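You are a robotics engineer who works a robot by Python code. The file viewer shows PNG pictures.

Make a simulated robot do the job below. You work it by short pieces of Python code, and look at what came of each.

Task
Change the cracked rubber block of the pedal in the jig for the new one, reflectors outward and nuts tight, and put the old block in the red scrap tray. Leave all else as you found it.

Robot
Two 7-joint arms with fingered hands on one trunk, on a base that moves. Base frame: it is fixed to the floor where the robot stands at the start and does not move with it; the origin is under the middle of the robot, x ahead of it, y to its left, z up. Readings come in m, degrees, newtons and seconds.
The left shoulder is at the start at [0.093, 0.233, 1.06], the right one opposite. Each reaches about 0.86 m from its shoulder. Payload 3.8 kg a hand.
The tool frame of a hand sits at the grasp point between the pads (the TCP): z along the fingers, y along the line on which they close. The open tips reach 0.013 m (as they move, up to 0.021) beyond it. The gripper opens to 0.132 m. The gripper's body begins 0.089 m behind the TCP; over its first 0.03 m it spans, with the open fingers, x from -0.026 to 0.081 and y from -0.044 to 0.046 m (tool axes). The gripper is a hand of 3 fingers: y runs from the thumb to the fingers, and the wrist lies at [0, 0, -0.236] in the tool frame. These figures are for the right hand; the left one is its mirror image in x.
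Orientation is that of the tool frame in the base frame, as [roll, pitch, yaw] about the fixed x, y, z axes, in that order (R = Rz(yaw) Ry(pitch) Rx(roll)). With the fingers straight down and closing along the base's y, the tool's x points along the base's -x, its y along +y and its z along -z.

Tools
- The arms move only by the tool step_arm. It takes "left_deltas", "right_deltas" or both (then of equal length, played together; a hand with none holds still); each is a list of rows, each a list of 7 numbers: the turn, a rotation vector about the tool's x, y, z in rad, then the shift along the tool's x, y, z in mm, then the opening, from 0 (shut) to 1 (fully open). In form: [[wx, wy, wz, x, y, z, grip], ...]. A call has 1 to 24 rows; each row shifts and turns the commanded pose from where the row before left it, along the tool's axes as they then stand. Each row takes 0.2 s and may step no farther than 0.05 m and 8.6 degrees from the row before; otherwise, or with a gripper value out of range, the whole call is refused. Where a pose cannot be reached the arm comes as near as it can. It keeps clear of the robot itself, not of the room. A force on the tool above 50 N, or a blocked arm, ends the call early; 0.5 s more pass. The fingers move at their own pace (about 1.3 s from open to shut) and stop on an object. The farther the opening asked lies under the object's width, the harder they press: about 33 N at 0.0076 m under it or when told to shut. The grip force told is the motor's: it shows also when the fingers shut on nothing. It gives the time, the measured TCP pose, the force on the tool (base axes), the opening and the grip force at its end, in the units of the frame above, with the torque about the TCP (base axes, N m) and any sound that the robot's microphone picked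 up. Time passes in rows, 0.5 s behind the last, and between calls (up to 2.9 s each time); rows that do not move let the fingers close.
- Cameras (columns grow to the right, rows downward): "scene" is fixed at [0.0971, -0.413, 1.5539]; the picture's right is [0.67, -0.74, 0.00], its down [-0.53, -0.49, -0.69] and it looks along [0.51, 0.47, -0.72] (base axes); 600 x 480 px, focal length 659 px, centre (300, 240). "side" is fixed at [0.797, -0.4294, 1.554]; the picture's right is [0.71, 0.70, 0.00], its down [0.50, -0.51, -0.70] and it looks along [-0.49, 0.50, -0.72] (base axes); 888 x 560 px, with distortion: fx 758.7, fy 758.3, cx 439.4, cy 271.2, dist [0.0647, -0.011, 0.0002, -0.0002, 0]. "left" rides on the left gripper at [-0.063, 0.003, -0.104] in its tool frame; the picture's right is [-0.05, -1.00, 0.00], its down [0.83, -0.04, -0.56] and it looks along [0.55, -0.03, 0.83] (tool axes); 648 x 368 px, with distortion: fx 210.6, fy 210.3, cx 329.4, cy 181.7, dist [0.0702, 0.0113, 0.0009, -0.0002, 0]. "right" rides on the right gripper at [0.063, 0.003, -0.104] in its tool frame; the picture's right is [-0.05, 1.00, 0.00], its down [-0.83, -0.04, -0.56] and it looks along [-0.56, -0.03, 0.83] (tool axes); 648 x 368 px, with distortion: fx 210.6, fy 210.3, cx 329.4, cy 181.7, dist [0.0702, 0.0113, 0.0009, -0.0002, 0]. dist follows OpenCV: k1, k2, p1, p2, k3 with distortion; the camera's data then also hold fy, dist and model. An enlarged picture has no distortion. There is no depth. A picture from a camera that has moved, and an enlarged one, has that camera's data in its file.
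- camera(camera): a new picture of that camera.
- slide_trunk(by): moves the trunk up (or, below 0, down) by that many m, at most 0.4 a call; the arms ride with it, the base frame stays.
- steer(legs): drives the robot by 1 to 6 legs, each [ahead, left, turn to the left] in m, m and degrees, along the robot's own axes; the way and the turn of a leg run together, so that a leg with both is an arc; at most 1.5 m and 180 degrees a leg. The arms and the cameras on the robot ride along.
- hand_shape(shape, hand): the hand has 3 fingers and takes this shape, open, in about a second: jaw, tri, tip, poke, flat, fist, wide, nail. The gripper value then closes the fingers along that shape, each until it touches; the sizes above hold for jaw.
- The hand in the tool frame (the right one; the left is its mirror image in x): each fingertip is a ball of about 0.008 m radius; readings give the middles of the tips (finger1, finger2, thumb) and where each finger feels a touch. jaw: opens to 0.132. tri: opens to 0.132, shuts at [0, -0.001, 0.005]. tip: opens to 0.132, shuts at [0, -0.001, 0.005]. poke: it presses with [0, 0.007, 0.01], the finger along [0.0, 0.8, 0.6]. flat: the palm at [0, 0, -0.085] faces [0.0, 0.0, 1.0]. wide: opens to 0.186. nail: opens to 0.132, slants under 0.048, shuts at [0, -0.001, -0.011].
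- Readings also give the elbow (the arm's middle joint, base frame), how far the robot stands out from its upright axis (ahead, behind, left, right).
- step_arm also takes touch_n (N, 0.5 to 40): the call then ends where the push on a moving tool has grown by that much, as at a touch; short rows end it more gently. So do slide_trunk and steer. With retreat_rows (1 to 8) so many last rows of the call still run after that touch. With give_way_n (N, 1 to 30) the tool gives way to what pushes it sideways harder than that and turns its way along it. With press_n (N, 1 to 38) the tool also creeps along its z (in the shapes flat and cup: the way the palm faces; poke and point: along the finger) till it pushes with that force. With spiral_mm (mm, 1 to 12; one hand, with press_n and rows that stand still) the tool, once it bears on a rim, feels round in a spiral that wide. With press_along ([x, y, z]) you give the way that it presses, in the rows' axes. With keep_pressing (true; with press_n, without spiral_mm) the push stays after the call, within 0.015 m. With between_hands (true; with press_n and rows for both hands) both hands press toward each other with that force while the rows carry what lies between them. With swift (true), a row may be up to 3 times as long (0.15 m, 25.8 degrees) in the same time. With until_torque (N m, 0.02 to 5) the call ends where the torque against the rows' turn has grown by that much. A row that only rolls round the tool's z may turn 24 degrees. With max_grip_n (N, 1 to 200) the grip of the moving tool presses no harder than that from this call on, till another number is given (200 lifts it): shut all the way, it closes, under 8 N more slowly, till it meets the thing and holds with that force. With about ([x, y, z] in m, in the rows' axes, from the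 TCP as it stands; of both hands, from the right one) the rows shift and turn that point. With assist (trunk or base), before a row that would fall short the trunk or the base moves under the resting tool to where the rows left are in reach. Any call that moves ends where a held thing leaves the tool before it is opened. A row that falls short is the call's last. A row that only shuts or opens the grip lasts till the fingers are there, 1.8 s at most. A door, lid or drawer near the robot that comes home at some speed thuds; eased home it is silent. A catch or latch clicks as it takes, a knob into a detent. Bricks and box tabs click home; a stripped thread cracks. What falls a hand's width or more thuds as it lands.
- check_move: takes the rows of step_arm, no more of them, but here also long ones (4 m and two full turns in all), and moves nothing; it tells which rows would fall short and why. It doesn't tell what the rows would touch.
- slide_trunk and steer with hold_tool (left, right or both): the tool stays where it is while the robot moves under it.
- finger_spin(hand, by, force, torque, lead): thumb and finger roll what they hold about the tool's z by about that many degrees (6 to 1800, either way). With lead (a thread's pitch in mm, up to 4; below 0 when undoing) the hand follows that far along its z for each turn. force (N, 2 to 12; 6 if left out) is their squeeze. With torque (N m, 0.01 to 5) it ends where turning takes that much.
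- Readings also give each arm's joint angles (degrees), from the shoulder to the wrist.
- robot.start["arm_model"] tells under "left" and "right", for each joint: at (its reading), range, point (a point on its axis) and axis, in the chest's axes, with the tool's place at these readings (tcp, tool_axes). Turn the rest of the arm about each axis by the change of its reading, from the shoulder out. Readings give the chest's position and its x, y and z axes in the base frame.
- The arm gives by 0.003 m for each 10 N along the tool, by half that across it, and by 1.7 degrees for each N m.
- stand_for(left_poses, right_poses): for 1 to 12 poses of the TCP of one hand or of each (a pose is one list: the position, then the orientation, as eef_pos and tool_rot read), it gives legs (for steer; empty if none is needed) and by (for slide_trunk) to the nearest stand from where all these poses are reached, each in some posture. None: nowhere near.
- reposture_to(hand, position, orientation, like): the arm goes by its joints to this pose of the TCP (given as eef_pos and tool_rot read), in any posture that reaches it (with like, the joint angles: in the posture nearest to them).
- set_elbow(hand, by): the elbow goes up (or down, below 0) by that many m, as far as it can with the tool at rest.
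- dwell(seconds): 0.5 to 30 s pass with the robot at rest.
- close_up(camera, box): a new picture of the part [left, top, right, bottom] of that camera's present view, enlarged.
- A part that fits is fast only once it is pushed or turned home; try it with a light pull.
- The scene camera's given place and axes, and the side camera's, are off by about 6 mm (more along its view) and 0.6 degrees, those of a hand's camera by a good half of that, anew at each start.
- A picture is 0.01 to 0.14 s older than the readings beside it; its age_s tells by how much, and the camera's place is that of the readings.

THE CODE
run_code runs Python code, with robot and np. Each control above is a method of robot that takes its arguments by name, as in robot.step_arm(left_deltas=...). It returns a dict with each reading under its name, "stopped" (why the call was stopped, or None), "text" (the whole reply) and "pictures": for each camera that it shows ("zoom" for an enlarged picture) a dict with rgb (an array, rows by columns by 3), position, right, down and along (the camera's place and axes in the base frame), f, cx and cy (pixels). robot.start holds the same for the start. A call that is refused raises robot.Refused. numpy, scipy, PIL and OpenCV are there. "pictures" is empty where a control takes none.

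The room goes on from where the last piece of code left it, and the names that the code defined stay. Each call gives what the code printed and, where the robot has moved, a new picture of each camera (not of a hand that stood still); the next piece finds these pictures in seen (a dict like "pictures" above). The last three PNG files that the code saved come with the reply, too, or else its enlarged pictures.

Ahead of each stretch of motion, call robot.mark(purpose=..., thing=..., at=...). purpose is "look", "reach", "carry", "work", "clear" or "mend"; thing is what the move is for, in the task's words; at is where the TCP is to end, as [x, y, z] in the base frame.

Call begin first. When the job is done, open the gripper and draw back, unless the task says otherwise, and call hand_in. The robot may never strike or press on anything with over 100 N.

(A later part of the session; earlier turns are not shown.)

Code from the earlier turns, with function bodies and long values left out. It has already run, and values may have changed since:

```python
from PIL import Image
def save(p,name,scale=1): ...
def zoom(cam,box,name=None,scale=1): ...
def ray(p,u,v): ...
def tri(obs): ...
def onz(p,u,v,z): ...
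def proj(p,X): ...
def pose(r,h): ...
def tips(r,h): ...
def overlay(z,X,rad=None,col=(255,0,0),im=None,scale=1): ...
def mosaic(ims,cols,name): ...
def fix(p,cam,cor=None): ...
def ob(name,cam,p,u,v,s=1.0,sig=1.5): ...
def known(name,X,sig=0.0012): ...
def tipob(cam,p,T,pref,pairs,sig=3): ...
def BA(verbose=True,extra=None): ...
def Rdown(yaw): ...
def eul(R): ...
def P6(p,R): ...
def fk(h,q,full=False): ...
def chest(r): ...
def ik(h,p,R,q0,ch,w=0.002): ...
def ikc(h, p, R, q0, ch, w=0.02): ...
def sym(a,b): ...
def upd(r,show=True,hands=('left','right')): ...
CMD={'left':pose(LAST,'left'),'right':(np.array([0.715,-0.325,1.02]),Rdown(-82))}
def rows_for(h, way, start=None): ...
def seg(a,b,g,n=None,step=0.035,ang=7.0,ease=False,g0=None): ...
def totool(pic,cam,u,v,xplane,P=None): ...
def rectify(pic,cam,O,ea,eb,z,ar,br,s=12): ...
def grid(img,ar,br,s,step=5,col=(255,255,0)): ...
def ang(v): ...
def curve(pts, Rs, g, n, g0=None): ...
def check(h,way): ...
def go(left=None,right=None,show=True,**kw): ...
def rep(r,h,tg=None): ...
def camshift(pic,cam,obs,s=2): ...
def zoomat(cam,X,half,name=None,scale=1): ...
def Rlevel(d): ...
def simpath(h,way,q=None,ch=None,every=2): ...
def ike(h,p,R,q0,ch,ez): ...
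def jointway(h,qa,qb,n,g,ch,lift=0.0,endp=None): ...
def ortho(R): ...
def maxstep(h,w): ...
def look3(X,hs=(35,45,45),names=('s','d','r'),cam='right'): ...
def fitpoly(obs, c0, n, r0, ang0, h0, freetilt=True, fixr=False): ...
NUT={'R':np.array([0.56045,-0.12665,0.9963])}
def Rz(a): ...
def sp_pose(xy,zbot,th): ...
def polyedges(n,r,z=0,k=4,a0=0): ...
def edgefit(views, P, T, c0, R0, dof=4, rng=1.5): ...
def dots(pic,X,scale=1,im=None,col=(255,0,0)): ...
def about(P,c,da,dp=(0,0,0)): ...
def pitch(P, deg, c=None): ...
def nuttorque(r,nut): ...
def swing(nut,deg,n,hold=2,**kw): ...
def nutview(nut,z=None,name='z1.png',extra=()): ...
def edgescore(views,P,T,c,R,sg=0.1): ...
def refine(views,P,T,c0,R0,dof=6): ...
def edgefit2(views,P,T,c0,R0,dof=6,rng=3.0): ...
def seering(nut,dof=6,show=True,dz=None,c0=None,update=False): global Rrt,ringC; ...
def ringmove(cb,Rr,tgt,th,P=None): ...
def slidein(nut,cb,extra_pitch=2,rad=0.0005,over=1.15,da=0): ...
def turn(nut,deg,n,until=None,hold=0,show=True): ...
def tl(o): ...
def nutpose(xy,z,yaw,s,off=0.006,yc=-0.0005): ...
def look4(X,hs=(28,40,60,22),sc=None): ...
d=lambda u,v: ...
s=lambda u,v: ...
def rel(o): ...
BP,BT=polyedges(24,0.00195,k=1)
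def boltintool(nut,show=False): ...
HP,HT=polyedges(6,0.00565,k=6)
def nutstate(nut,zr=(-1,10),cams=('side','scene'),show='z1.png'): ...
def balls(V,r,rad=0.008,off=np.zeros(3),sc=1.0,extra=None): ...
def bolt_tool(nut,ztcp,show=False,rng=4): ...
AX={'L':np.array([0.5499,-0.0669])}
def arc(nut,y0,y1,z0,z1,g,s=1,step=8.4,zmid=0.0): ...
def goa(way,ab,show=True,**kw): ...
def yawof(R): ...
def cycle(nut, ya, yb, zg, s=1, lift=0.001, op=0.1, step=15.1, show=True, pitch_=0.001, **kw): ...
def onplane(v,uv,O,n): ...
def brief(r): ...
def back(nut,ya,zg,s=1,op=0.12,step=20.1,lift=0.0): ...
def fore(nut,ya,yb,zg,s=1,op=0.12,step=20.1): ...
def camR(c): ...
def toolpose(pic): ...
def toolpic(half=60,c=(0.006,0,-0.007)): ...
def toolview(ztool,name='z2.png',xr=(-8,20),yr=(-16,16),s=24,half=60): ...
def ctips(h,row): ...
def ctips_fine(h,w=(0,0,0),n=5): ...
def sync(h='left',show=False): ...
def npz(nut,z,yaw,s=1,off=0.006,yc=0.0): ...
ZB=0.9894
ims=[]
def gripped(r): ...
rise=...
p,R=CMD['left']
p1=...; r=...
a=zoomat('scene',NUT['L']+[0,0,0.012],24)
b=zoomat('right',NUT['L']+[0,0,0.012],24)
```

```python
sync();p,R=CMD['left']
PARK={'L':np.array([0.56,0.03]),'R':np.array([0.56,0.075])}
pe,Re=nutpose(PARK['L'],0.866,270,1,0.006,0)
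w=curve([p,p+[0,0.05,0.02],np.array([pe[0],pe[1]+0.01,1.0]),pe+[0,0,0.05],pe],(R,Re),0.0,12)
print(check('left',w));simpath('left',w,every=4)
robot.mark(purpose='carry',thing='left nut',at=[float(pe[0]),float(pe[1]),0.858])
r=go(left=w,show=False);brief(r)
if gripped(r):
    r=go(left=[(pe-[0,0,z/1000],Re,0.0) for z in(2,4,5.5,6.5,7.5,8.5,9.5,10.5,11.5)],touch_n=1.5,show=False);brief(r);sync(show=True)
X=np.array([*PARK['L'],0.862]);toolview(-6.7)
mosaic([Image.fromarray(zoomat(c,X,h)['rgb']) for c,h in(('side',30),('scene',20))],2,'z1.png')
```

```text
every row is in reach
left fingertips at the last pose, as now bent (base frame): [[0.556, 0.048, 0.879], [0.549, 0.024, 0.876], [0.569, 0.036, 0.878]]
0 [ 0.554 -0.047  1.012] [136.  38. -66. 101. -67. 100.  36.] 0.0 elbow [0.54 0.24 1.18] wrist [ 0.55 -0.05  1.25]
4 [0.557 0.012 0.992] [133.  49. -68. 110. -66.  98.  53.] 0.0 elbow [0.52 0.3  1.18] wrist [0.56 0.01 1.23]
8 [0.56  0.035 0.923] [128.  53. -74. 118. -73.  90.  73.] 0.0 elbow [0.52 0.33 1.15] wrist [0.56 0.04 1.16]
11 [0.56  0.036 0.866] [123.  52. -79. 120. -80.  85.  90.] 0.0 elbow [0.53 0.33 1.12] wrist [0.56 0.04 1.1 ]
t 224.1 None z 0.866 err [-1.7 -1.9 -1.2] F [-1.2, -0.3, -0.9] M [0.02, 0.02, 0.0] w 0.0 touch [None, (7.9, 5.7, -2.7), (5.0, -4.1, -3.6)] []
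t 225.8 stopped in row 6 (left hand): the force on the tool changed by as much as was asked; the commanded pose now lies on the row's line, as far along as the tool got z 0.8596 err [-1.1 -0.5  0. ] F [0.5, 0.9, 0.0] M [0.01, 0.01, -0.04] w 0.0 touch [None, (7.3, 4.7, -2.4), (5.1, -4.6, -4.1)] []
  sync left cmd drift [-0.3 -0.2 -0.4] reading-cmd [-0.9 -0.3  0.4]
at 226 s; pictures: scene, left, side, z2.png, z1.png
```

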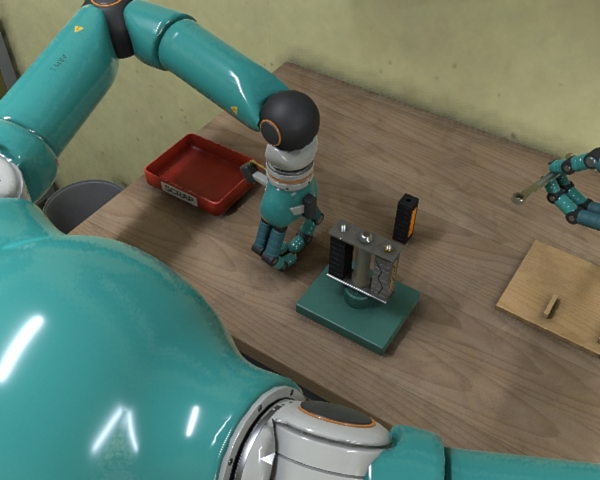

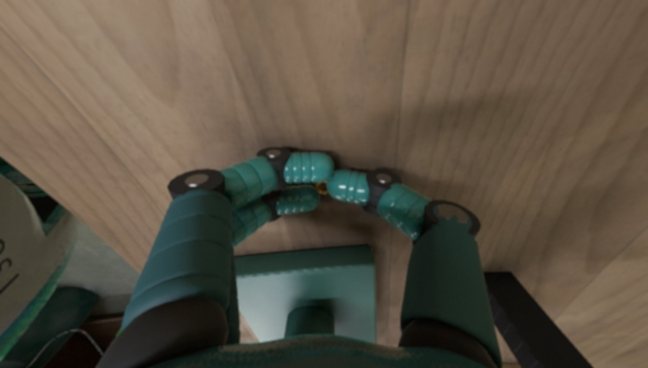

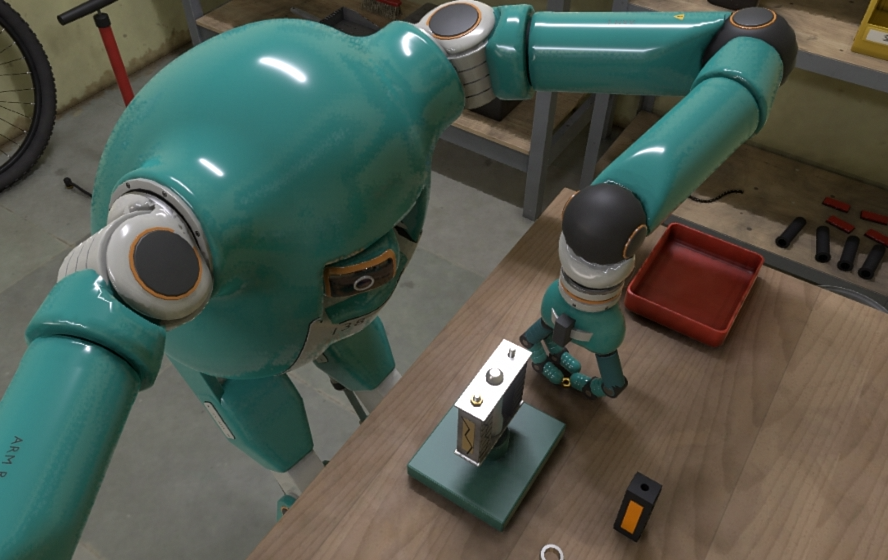

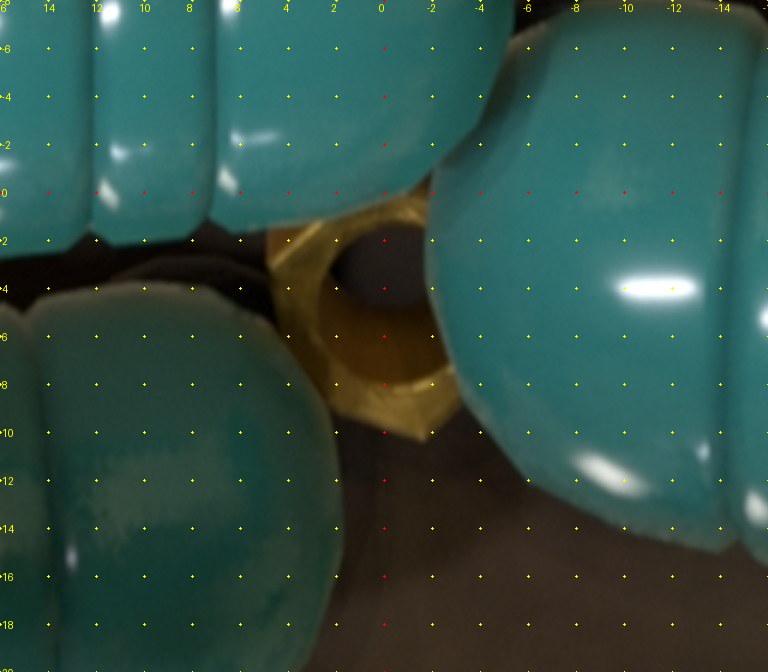

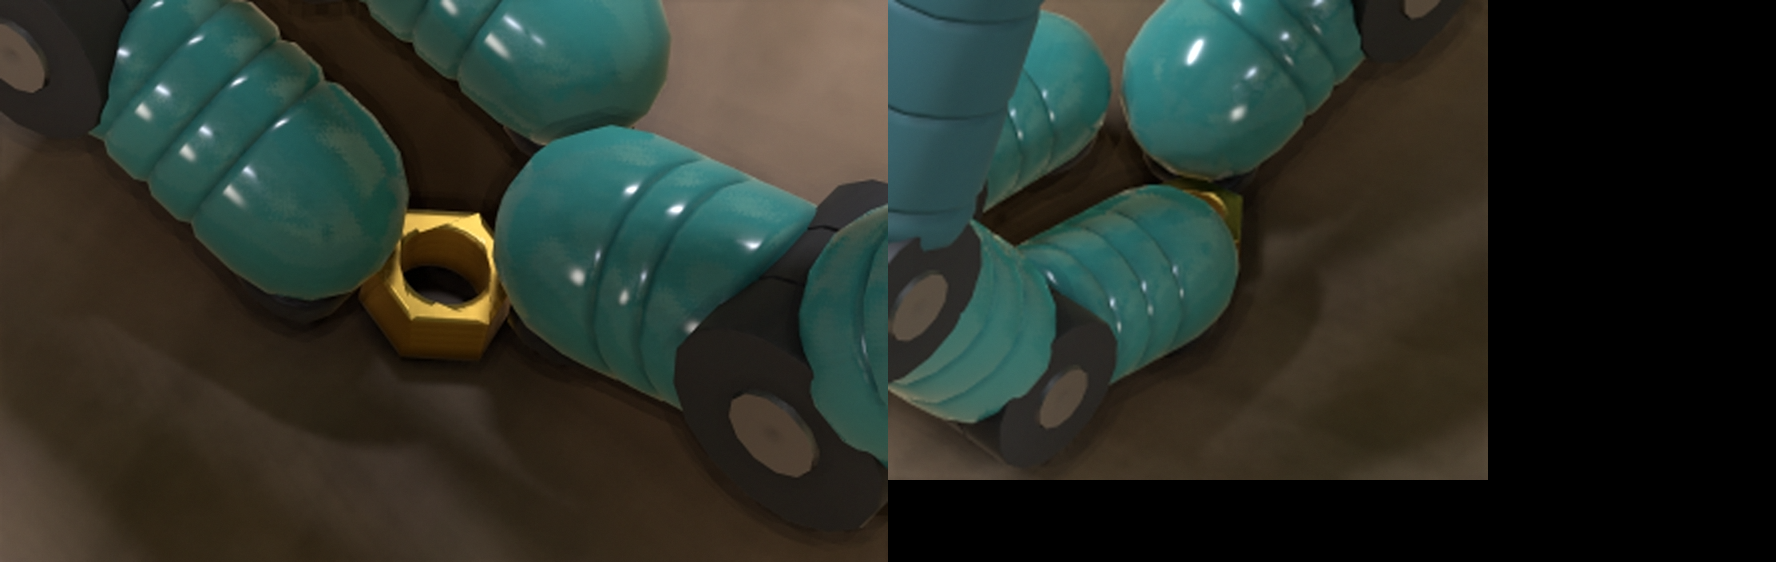

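```python
AX['R']=NUT['R'][:2].copy()
p,R=CMD['left']
robot.mark(purpose='clear',thing='left nut',at=[float(p[0]),float(p[1]),0.875])
r=go(left=[(p+[0,0,0.0003],R,0.05),(p+[0,0,0.001],R,0.10),(p+[0,0,0.012],R,0.10)],show=False);brief(r)
p,R=CMD['left'];pe,Re=npz('R',1.000,45)
w=curve([p,p+[0,0,0.12],np.array([p[0],p[1]-0.01,1.09]),pe+[0,0.01,0.06],pe+[0,0,0.025],pe],(R,np.array([0,0,np.radians(225)])),0.10,16)
print(np.round([x[0] for x in w],3).tolist())
print(check('left',w));q=simpath('left',w,every=3)
simpath('left',arc('R',45,149,0.989,0.989,0.1,1,26),q=q,every=1);
X=np.array([*PARK['L'],0.862])
mosaic([Image.fromarray(zoomat(c,X,h)['rgb']) for c,h in(('side',30),('scene',20))],2,'z1.png');toolview(9,xr=(-10,20))
```

```text
t 227.7 None z 0.8712 err [-1.4  0.8 -0.1] F [0.8, -0.6, -0.2] M [-0.03, 0.01, -0.01] w 0.0134 touch [] []
[[0.56, 0.035, 0.908], [0.56, 0.032, 0.941], [0.56, 0.026, 0.971], [0.559, 0.017, 0.995], [0.559, 0.004, 1.015], [0.559, -0.011, 1.03], [0.558, -0.029, 1.04], [0.558, -0.048, 1.045], [0.558, -0.066, 1.047], [0.557, -0.084, 1.045], [0.557, -0.099, 1.04], [0.557, -0.112, 1.033], [0.556, -0.121, 1.025], [0.556, -0.127, 1.017], [0.556, -0.13, 1.008], [0.556, -0.131, 1.0]]
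every row is in reach
left fingertips at the last pose, as now bent (base frame): [[0.558, -0.149, 1.011], [0.576, -0.133, 1.011], [0.546, -0.12, 1.012]]
0 [0.56  0.035 0.908] [126.  53. -75. 119. -75.  89.  75.] 0.0 elbow [0.52 0.33 1.14] wrist [0.56 0.04 1.14]
3 [0.559 0.017 0.995] [131.  49. -65. 110. -67. 100.  33.] 0.0 elbow [0.53 0.31 1.17] wrist [0.56 0.02 1.23]
6 [ 0.558 -0.029  1.04 ] [134.  39. -59. 100. -67. 107.  -7.] 0.0 elbow [0.54 0.25 1.18] wrist [ 0.56 -0.03  1.28]
9 [ 0.557 -0.084  1.045] [135.  29. -56.  91. -71. 110. -47.] 0.0 elbow [0.55 0.19 1.17] wrist [ 0.56 -0.08  1.28]
12 [ 0.556 -0.121  1.025] [133.  21. -55.  87. -76. 110. -88.] 0.0 elbow [0.55 0.16 1.15] wrist [ 0.56 -0.12  1.26]
15 [ 0.556 -0.131  1.   ] [ 129.   19.  -55.   88.  -81.  110. -130.] 0.0 elbow [0.55 0.15 1.13] wrist [ 0.56 -0.13  1.24]
0 [ 0.558 -0.132  0.989] [ 129.   19.  -57.   88.  -80.  108. -104.] 0.0 elbow [0.55 0.15 1.13] wrist [ 0.56 -0.13  1.23]
1 [ 0.561 -0.133  0.989] [130.  20. -58.  88. -79. 107. -79.] 0.0 elbow [0.55 0.15 1.13] wrist [ 0.56 -0.13  1.23]
2 [ 0.564 -0.132  0.989] [131.  21. -60.  87. -78. 106. -54.] 0.0 elbow [0.55 0.15 1.14] wrist [ 0.56 -0.13  1.23]
3 [ 0.566 -0.13   0.989] [132.  22. -62.  87. -77. 104. -28.] 0.0 elbow [0.55 0.16 1.15] wrist [ 0.57 -0.13  1.23]
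at 228 s; pictures: scene, left, side, z1.png, z2.png
```

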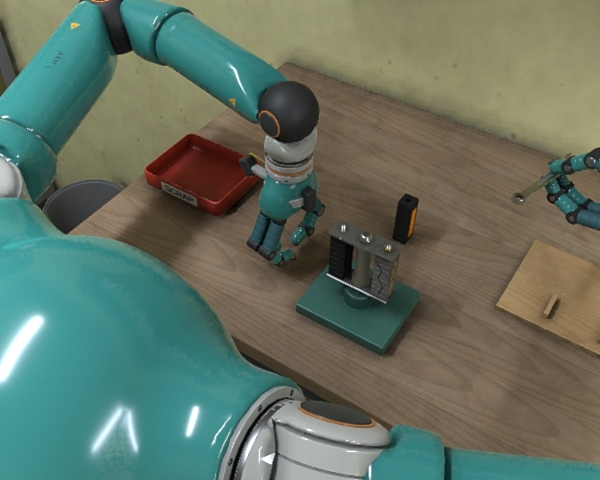

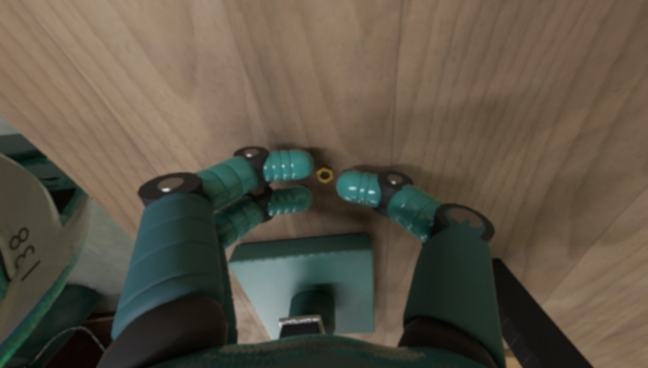

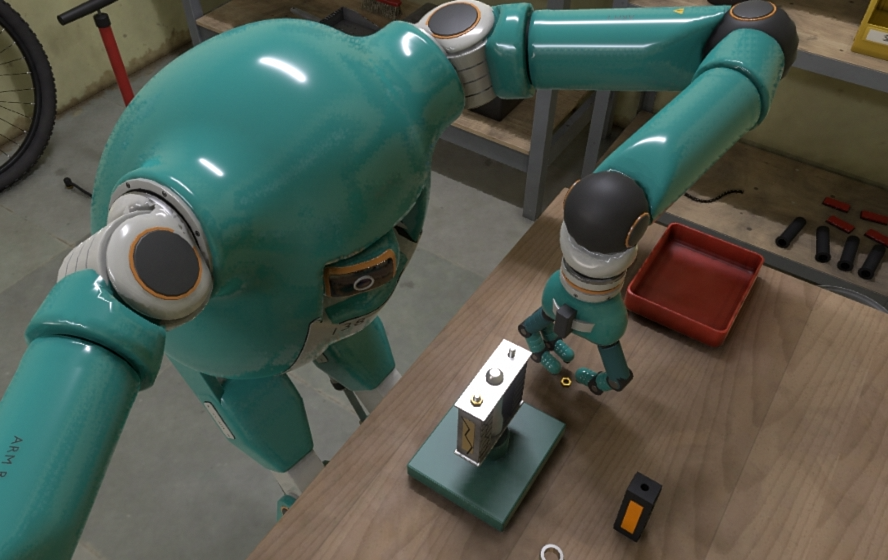

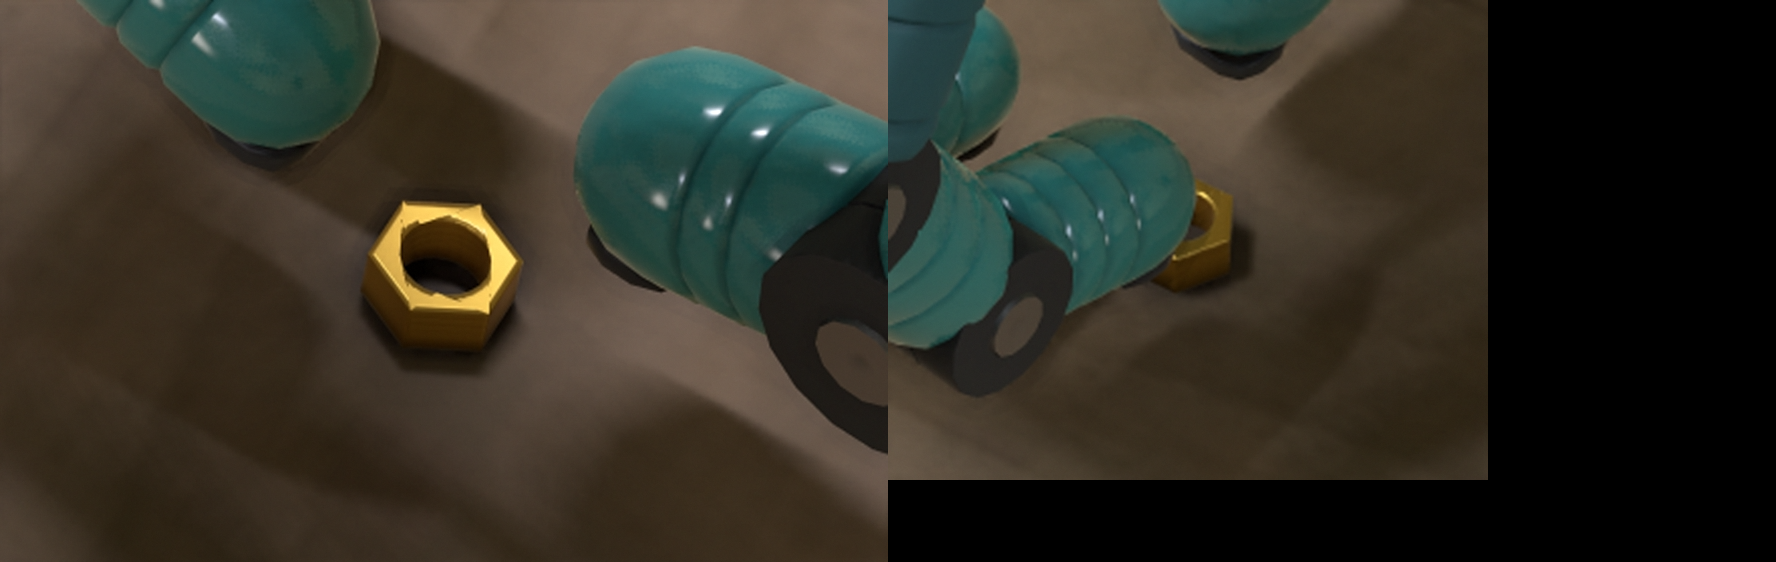

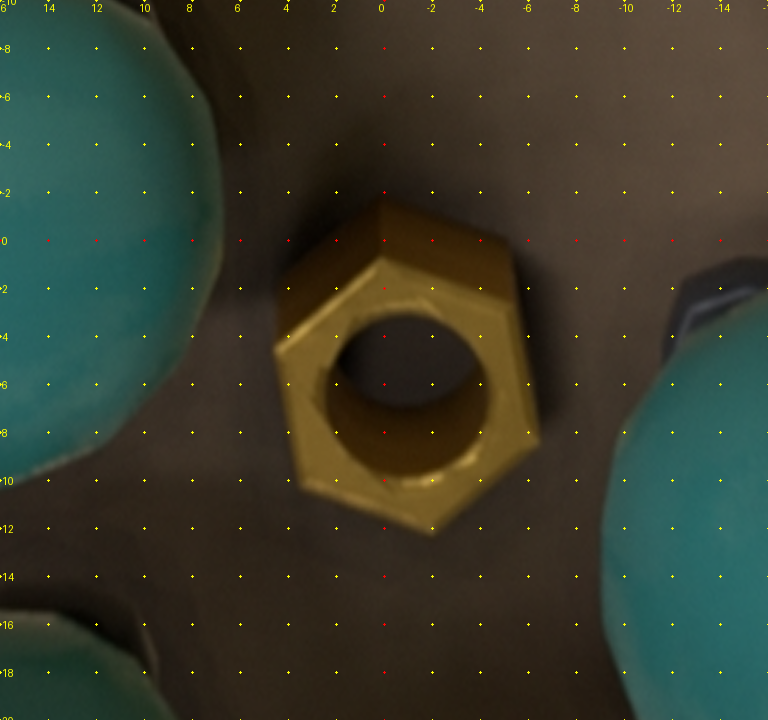

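```python
robot.mark(purpose='reach',thing='right nut',at=[float(x) for x in npz('R',0.9885,45)[0]])
r=go(left=w,swift=True,show=False);brief(r);sync(show=True)
def nutintool(z,c=(4.4,0),rng=3,bolt_z=None,show=None):
    q=toolpic(30,(c[0]/1000,c[1]/1000,z/1000))
    def sc(x,y,a): return edgescore([q],HP,HT,np.array([x,y,z])/1000,Rz(a),0.12)[0]
    g=np.arange(-rng,rng+.01,0.3)
    b=max((sc(c[0]+x,c[1]+y,a),c[0]+x,c[1]+y,a) for x in g for y in g for a in np.arange(-30,30,5.))
    g=np.arange(-.2,.21,.1)
    b=max((sc(b[1]+x,b[2]+y,b[3]+a),b[1]+x,b[2]+y,b[3]+a) for x in g for y in g for a in np.arange(-3,3.1,1))
    out=[round(float(v),2) for v in b[1:]+b[:1]];pts=np.array([b[1],b[2],z])/1000+HP@Rz(b[3]).T
    if bolt_z is not None:
        def sb(dz): return edgescore([q],BP,BT,np.array([b[1],b[2],z-dz])/1000,np.eye(3),0.1)[0]
        bb=max((sb(dz),dz) for dz in np.arange(bolt_z[0],bolt_z[1],0.05));out+=[round(5-float(bb[1]),2),round(float(bb[0]),2)]
        pts=np.vstack([pts,np.array([b[1],b[2],z-bb[1]])/1000+BP])
    return out,dots(q,pts,1.0)
zt=-(0.9963-CMD['left'][0][2])*1000
o,im=nutintool(zt,bolt_z=(3.5,6));print(o);im.save('z2.png')
mosaic([Image.fromarray(zoomat(c,NUT['R'],h)['rgb']) for c,h in(('side',40),('scene',28))],2,'z1.png')
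Image.fromarray(zoomat('right',NUT['R'],30)['rgb']).rotate(-90,expand=True).save('z3.png')
```

```text
t 231.3 None z 1.0 err [-0.6 -0.3 -1.4] F [-0.3, -0.2, 0.5] M [0.03, 0.02, -0.02] w 0.0135 touch [] []
  sync left cmd drift [ 0.2  0.2 -0.2] reading-cmd [-0.8 -0.5 -1.1]
[2.7, -1.4, 0.0, 0.22, -0.1, 0.21]
at 231 s; pictures: scene, left, side, z2.png, z1.png, z3.png
```

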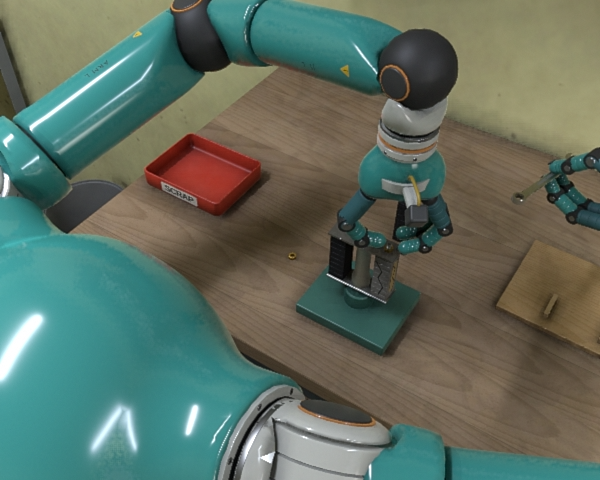

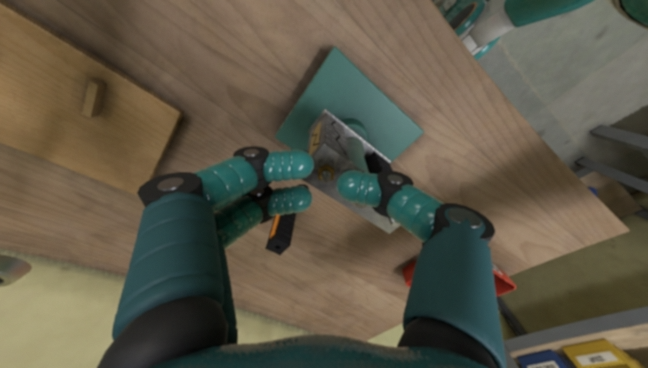

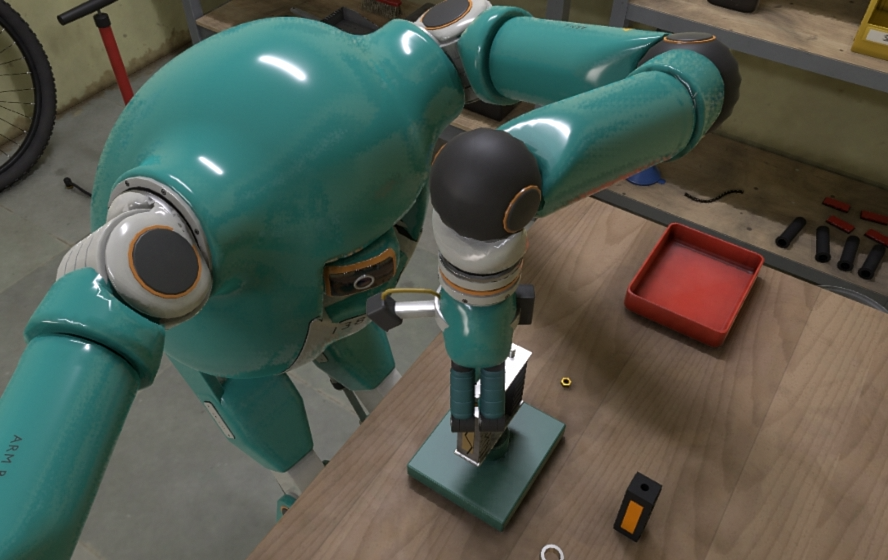

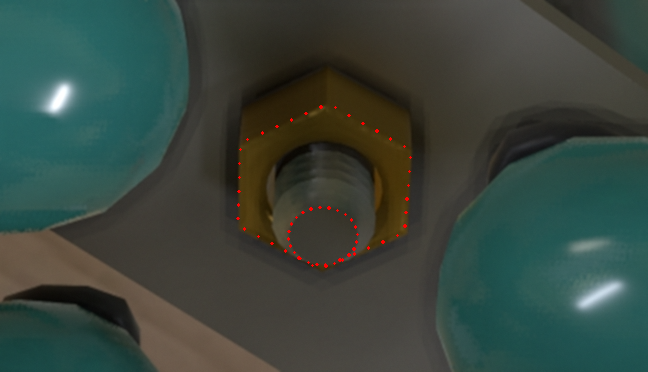

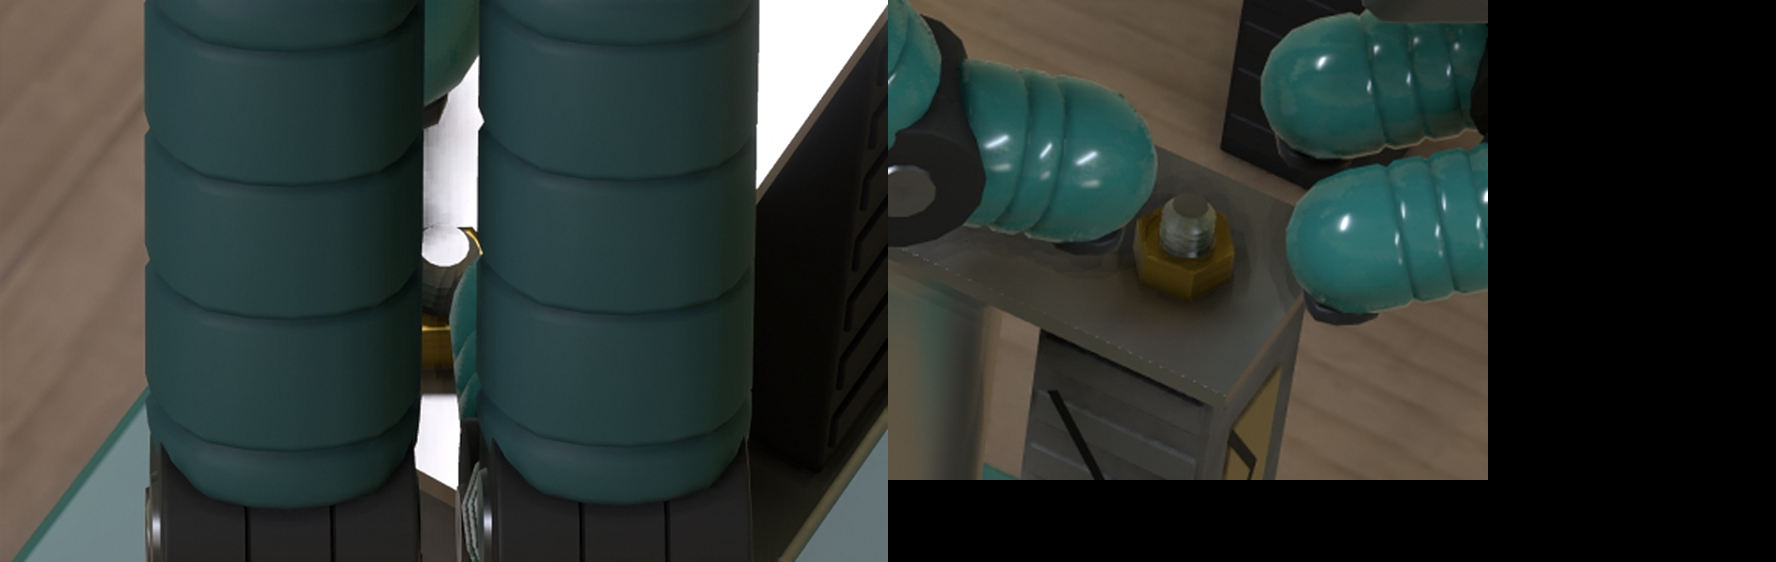

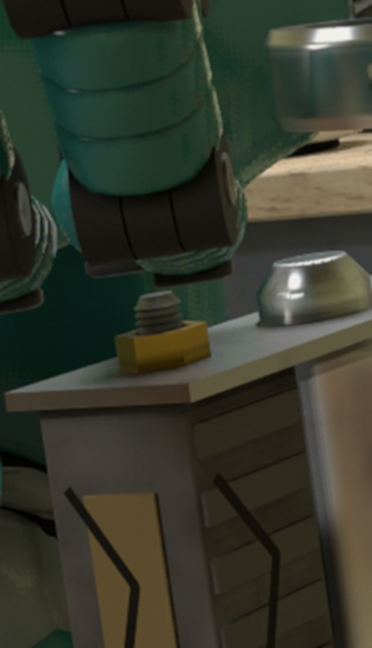

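```python
p,R=CMD['left'];d=R@np.array([-0.0012,-0.0010,0]);AX['R']=AX['R']+d[:2]
w=[npz('R',z,45)+(0.10,) for z in(0.9965,0.9935,0.9915,0.990,0.989,0.988,0.987,0.986)]
r=go(left=w,touch_n=1.5,show=False);brief(r);sync(show=True)
o,im=nutintool(-(0.9963-0.9888)*1000,bolt_z=(3.5,6));print(o);im.save('z2.png')
mosaic([Image.fromarray(zoomat('scene',NUT['R'],28)['rgb']),Image.fromarray(zoomat('right',NUT['R'],22)['rgb']).rotate(-90,expand=True)],2,'z1.png')
```

```text
t 233.5 stopped in row 8 (left hand): the force on the tool changed by as much as was asked; the commanded pose now lies on the row's line, as far along as the tool got z 0.9867 err [-0.6  0.8  0. ] F [0.8, -0.1, 1.4] M [-0.01, -0.01, -0.01] w 0.0136 touch [None, None, (-0.6, -16.1, -3.6)] []
  sync left cmd drift [-0.  -0.1  1.3] reading-cmd [-0.5  0.9 -1.3]
[6.1, 0.3, -1.0, 0.26, 0.45, 0.14]
at 234 s; pictures: scene, left, side, z2.png, z1.png
```

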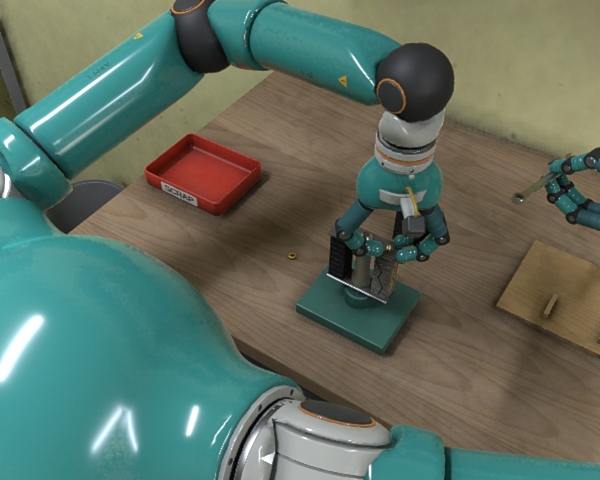

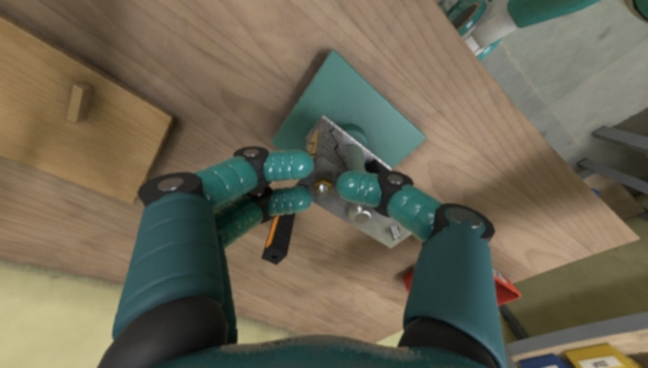

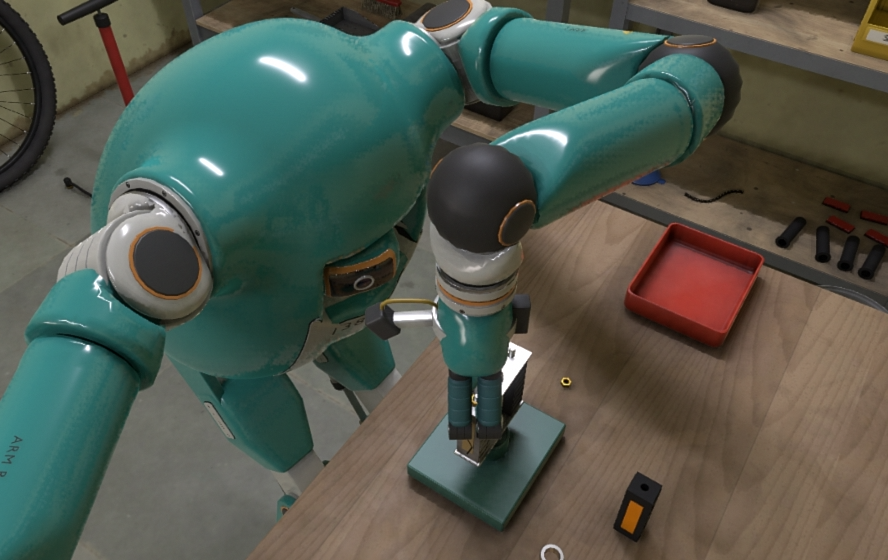

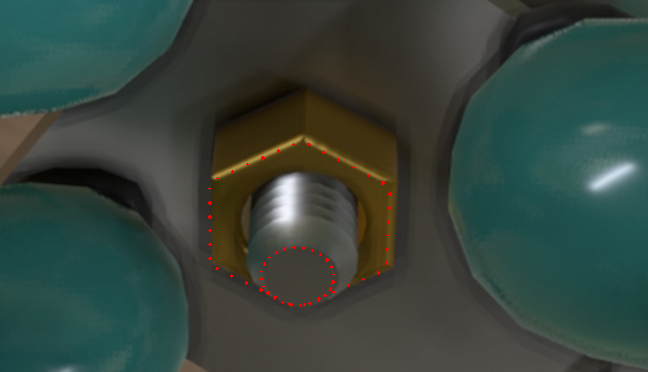

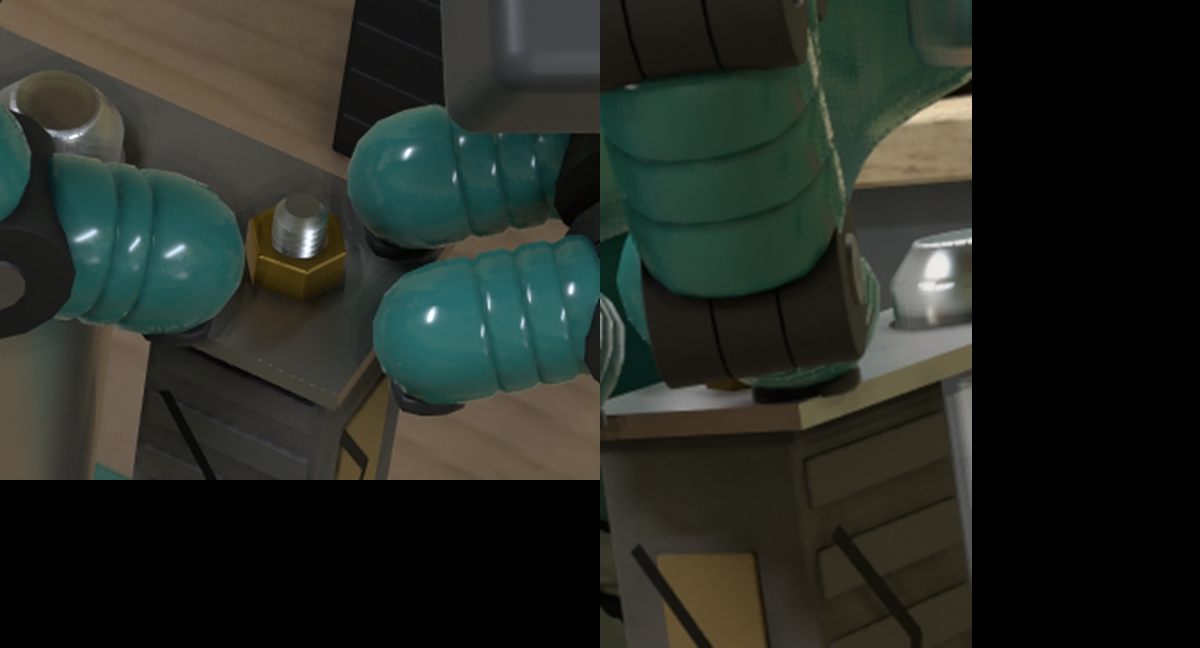

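```python
p,R=CMD['left'];AX['R']=AX['R']+(R@np.array([0.0006,0.0003,0]))[:2];print(AX['R']-NUT['R'][:2])
robot.mark(purpose='work',thing='right nut',at=[float(x) for x in npz('R',0.9935,149)[0]])
rise=0.09;ims=[];ZB=0.9891
def undo(nut,ya,yb,n,ya0=None):
    global rise
    for k in range(n):
        a0=ya0 if (k==0 and ya0 is not None) else ya
        r=go(left=fore(nut,a0,yb,ZB+rise/1000),swift=True,show=False);brief(r);sync()
        ims.append(toolview(-6.7,None,s=10))
        if r['stopped'] or not gripped(r): return False
        rise+=(yb-a0)/360
        if rise>4.6: return True
        r=go(left=back(nut,ya,ZB+rise/1000,lift=max(0,0.001-rise/2000)),swift=True,show=False);sync()
        zt=-(NUT[nut][2]+rise/1000-CMD['left'][0][2])*1000
        o,im=nutintool(zt,bolt_z=(5-rise-1,5-rise+1));print('   open:',o,'rise',round(rise,2));ims.append(im.resize((432,245)))
        if r['stopped']: return False
    return True
undo('R',29,149,3,45)
mosaic(ims,2,'z2.png')
```

```text
[-0.0009  0.0001]
t 235.9 None z 0.9895 err [-2.1 -0.  -0.4] F [-2.4, -1.5, 2.0] M [0.03, -0.01, 0.01] w 0.0012 touch [None, (7.1, 4.5, -3.8), (5.3, -4.6, -4.9)] []
   open: [2.6, 0.3, -1.0, 0.31, 0.38, 0.25] rise 0.38
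t 241.7 None z 0.9898 err [-1.5  0.3  1.7] F [-4.8, 0.7, 1.0] M [0.03, -0.03, -0.02] w 0.0004 touch [None, (7.3, 5.0, -2.5), (4.7, -5.3, -2.9)] []
   open: [4.3, -0.1, -2.0, 0.34, 0.61, 0.26] rise 0.71
t 247.6 None z 0.9901 err [-0.7 -0.   0.4] F [-2.0, -1.7, 0.3] M [-0.01, 0.0, 0.01] w 0.0009 touch [None, (7.6, 5.4, -3.2), (3.7, -4.6, -3.7)] []
   open: [4.7, -0.2, -1.0, 0.33, 0.75, 0.26] rise 1.05
at 251 s; pictures: scene, left, side, z2.png
```

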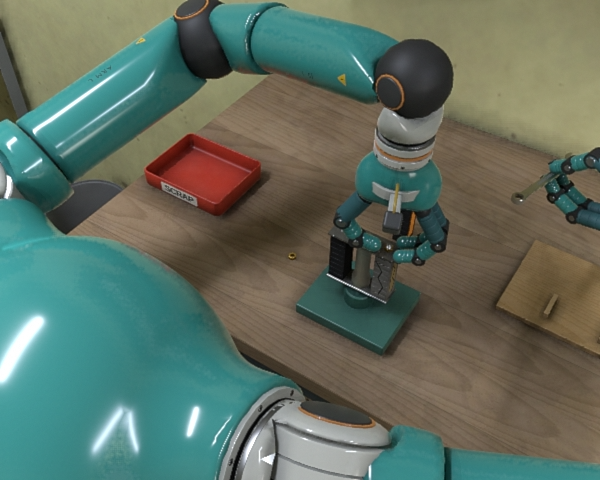

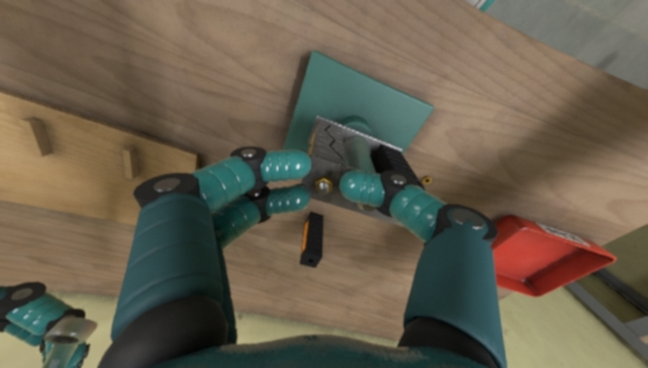

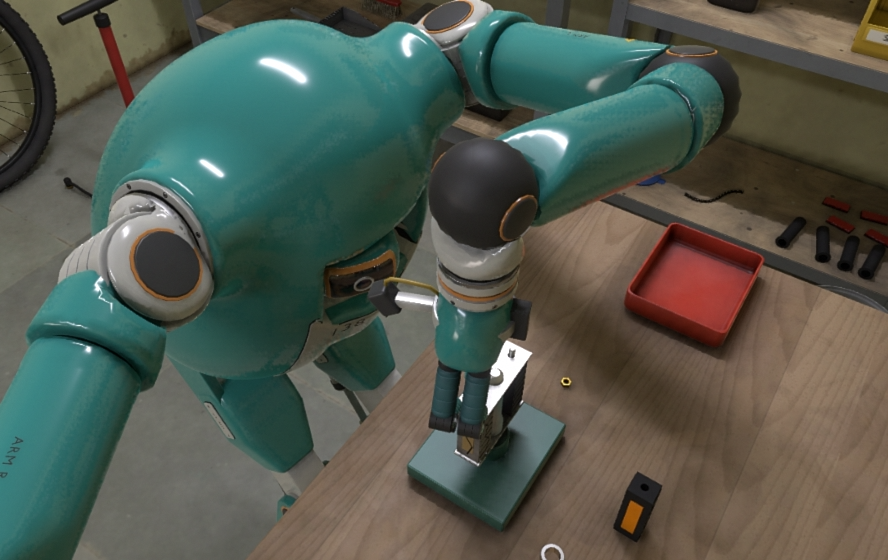

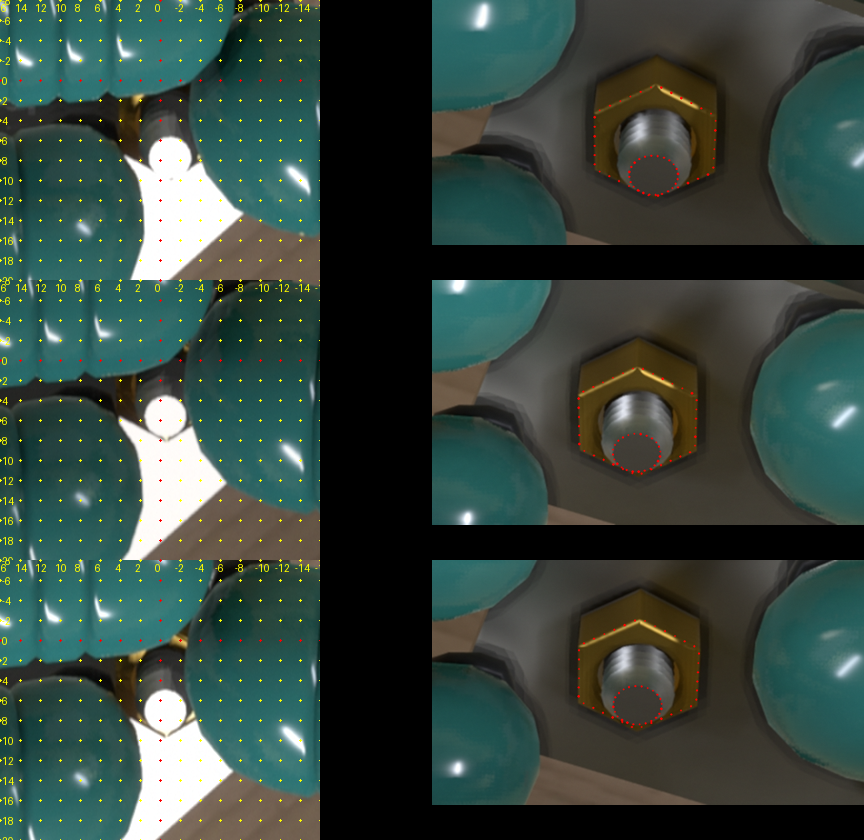

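```python
AX['R']=AX['R']+[-0.0005,0];ims=[]
ok=undo('R',29,149,5)
mosaic(ims,4,'z2.png');print(ok)
mosaic([Image.fromarray(zoomat('scene',NUT['R'],28)['rgb']),Image.fromarray(zoomat('right',NUT['R'],22)['rgb']).rotate(-90,expand=True)],2,'z1.png')
```

```text
t 253.4 None z 0.9905 err [-0.3 -0.3  0.3] F [-0.9, -3.2, 2.8] M [0.03, 0.06, 0.0] w 0.002 touch [None, (7.5, 5.0, -3.1), (4.7, -5.0, -4.0)] []
   open: [4.7, -0.6, -1.0, 0.29, 1.68, 0.25] rise 1.38
t 259.4 None z 0.9908 err [-0.7  0.2 -0.8] F [2.3, -1.6, 0.2] M [-0.05, 0.0, -0.02] w 0.0014 touch [None, (6.8, 4.8, -3.2), (4.3, -4.7, -3.9)] []
   open: [3.8, 0.3, 0.0, 0.31, 1.26, 0.25] rise 1.71
t 265.5 None z 0.9911 err [ 0.1 -2.2  0.5] F [-3.3, -1.8, 0.6] M [-0.01, 0.01, 0.02] w 0.0003 touch [None, (7.2, 6.1, -3.4), (5.2, -4.1, -3.5)] []
   open: [4.7, -0.0, -2.0, 0.32, 1.85, 0.26] rise 2.05
t 271.2 None z 0.9915 err [ 0.3 -0.1 -0.7] F [-0.8, -0.3, 0.1] M [-0.01, -0.01, 0.0] w 0.0013 touch [None, (8.1, 4.7, -2.9), (4.4, -5.1, -3.3)] []
   open: [2.8, -0.5, -1.0, 0.33, 2.33, 0.24] rise 2.38
t 276.9 None z 0.9918 err [ 0.2 -0.   1.5] F [1.0, -2.8, 1.0] M [0.01, 0.0, -0.01] w 0.0014 touch [None, (7.3, 5.6, -3.4), (4.4, -4.9, -2.3)] []
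   open: [1.5, -1.4, 17.0, 0.25, 2.61, 0.22] rise 2.71
True
at 280 s; pictures: scene, side, z2.png, z1.png
```

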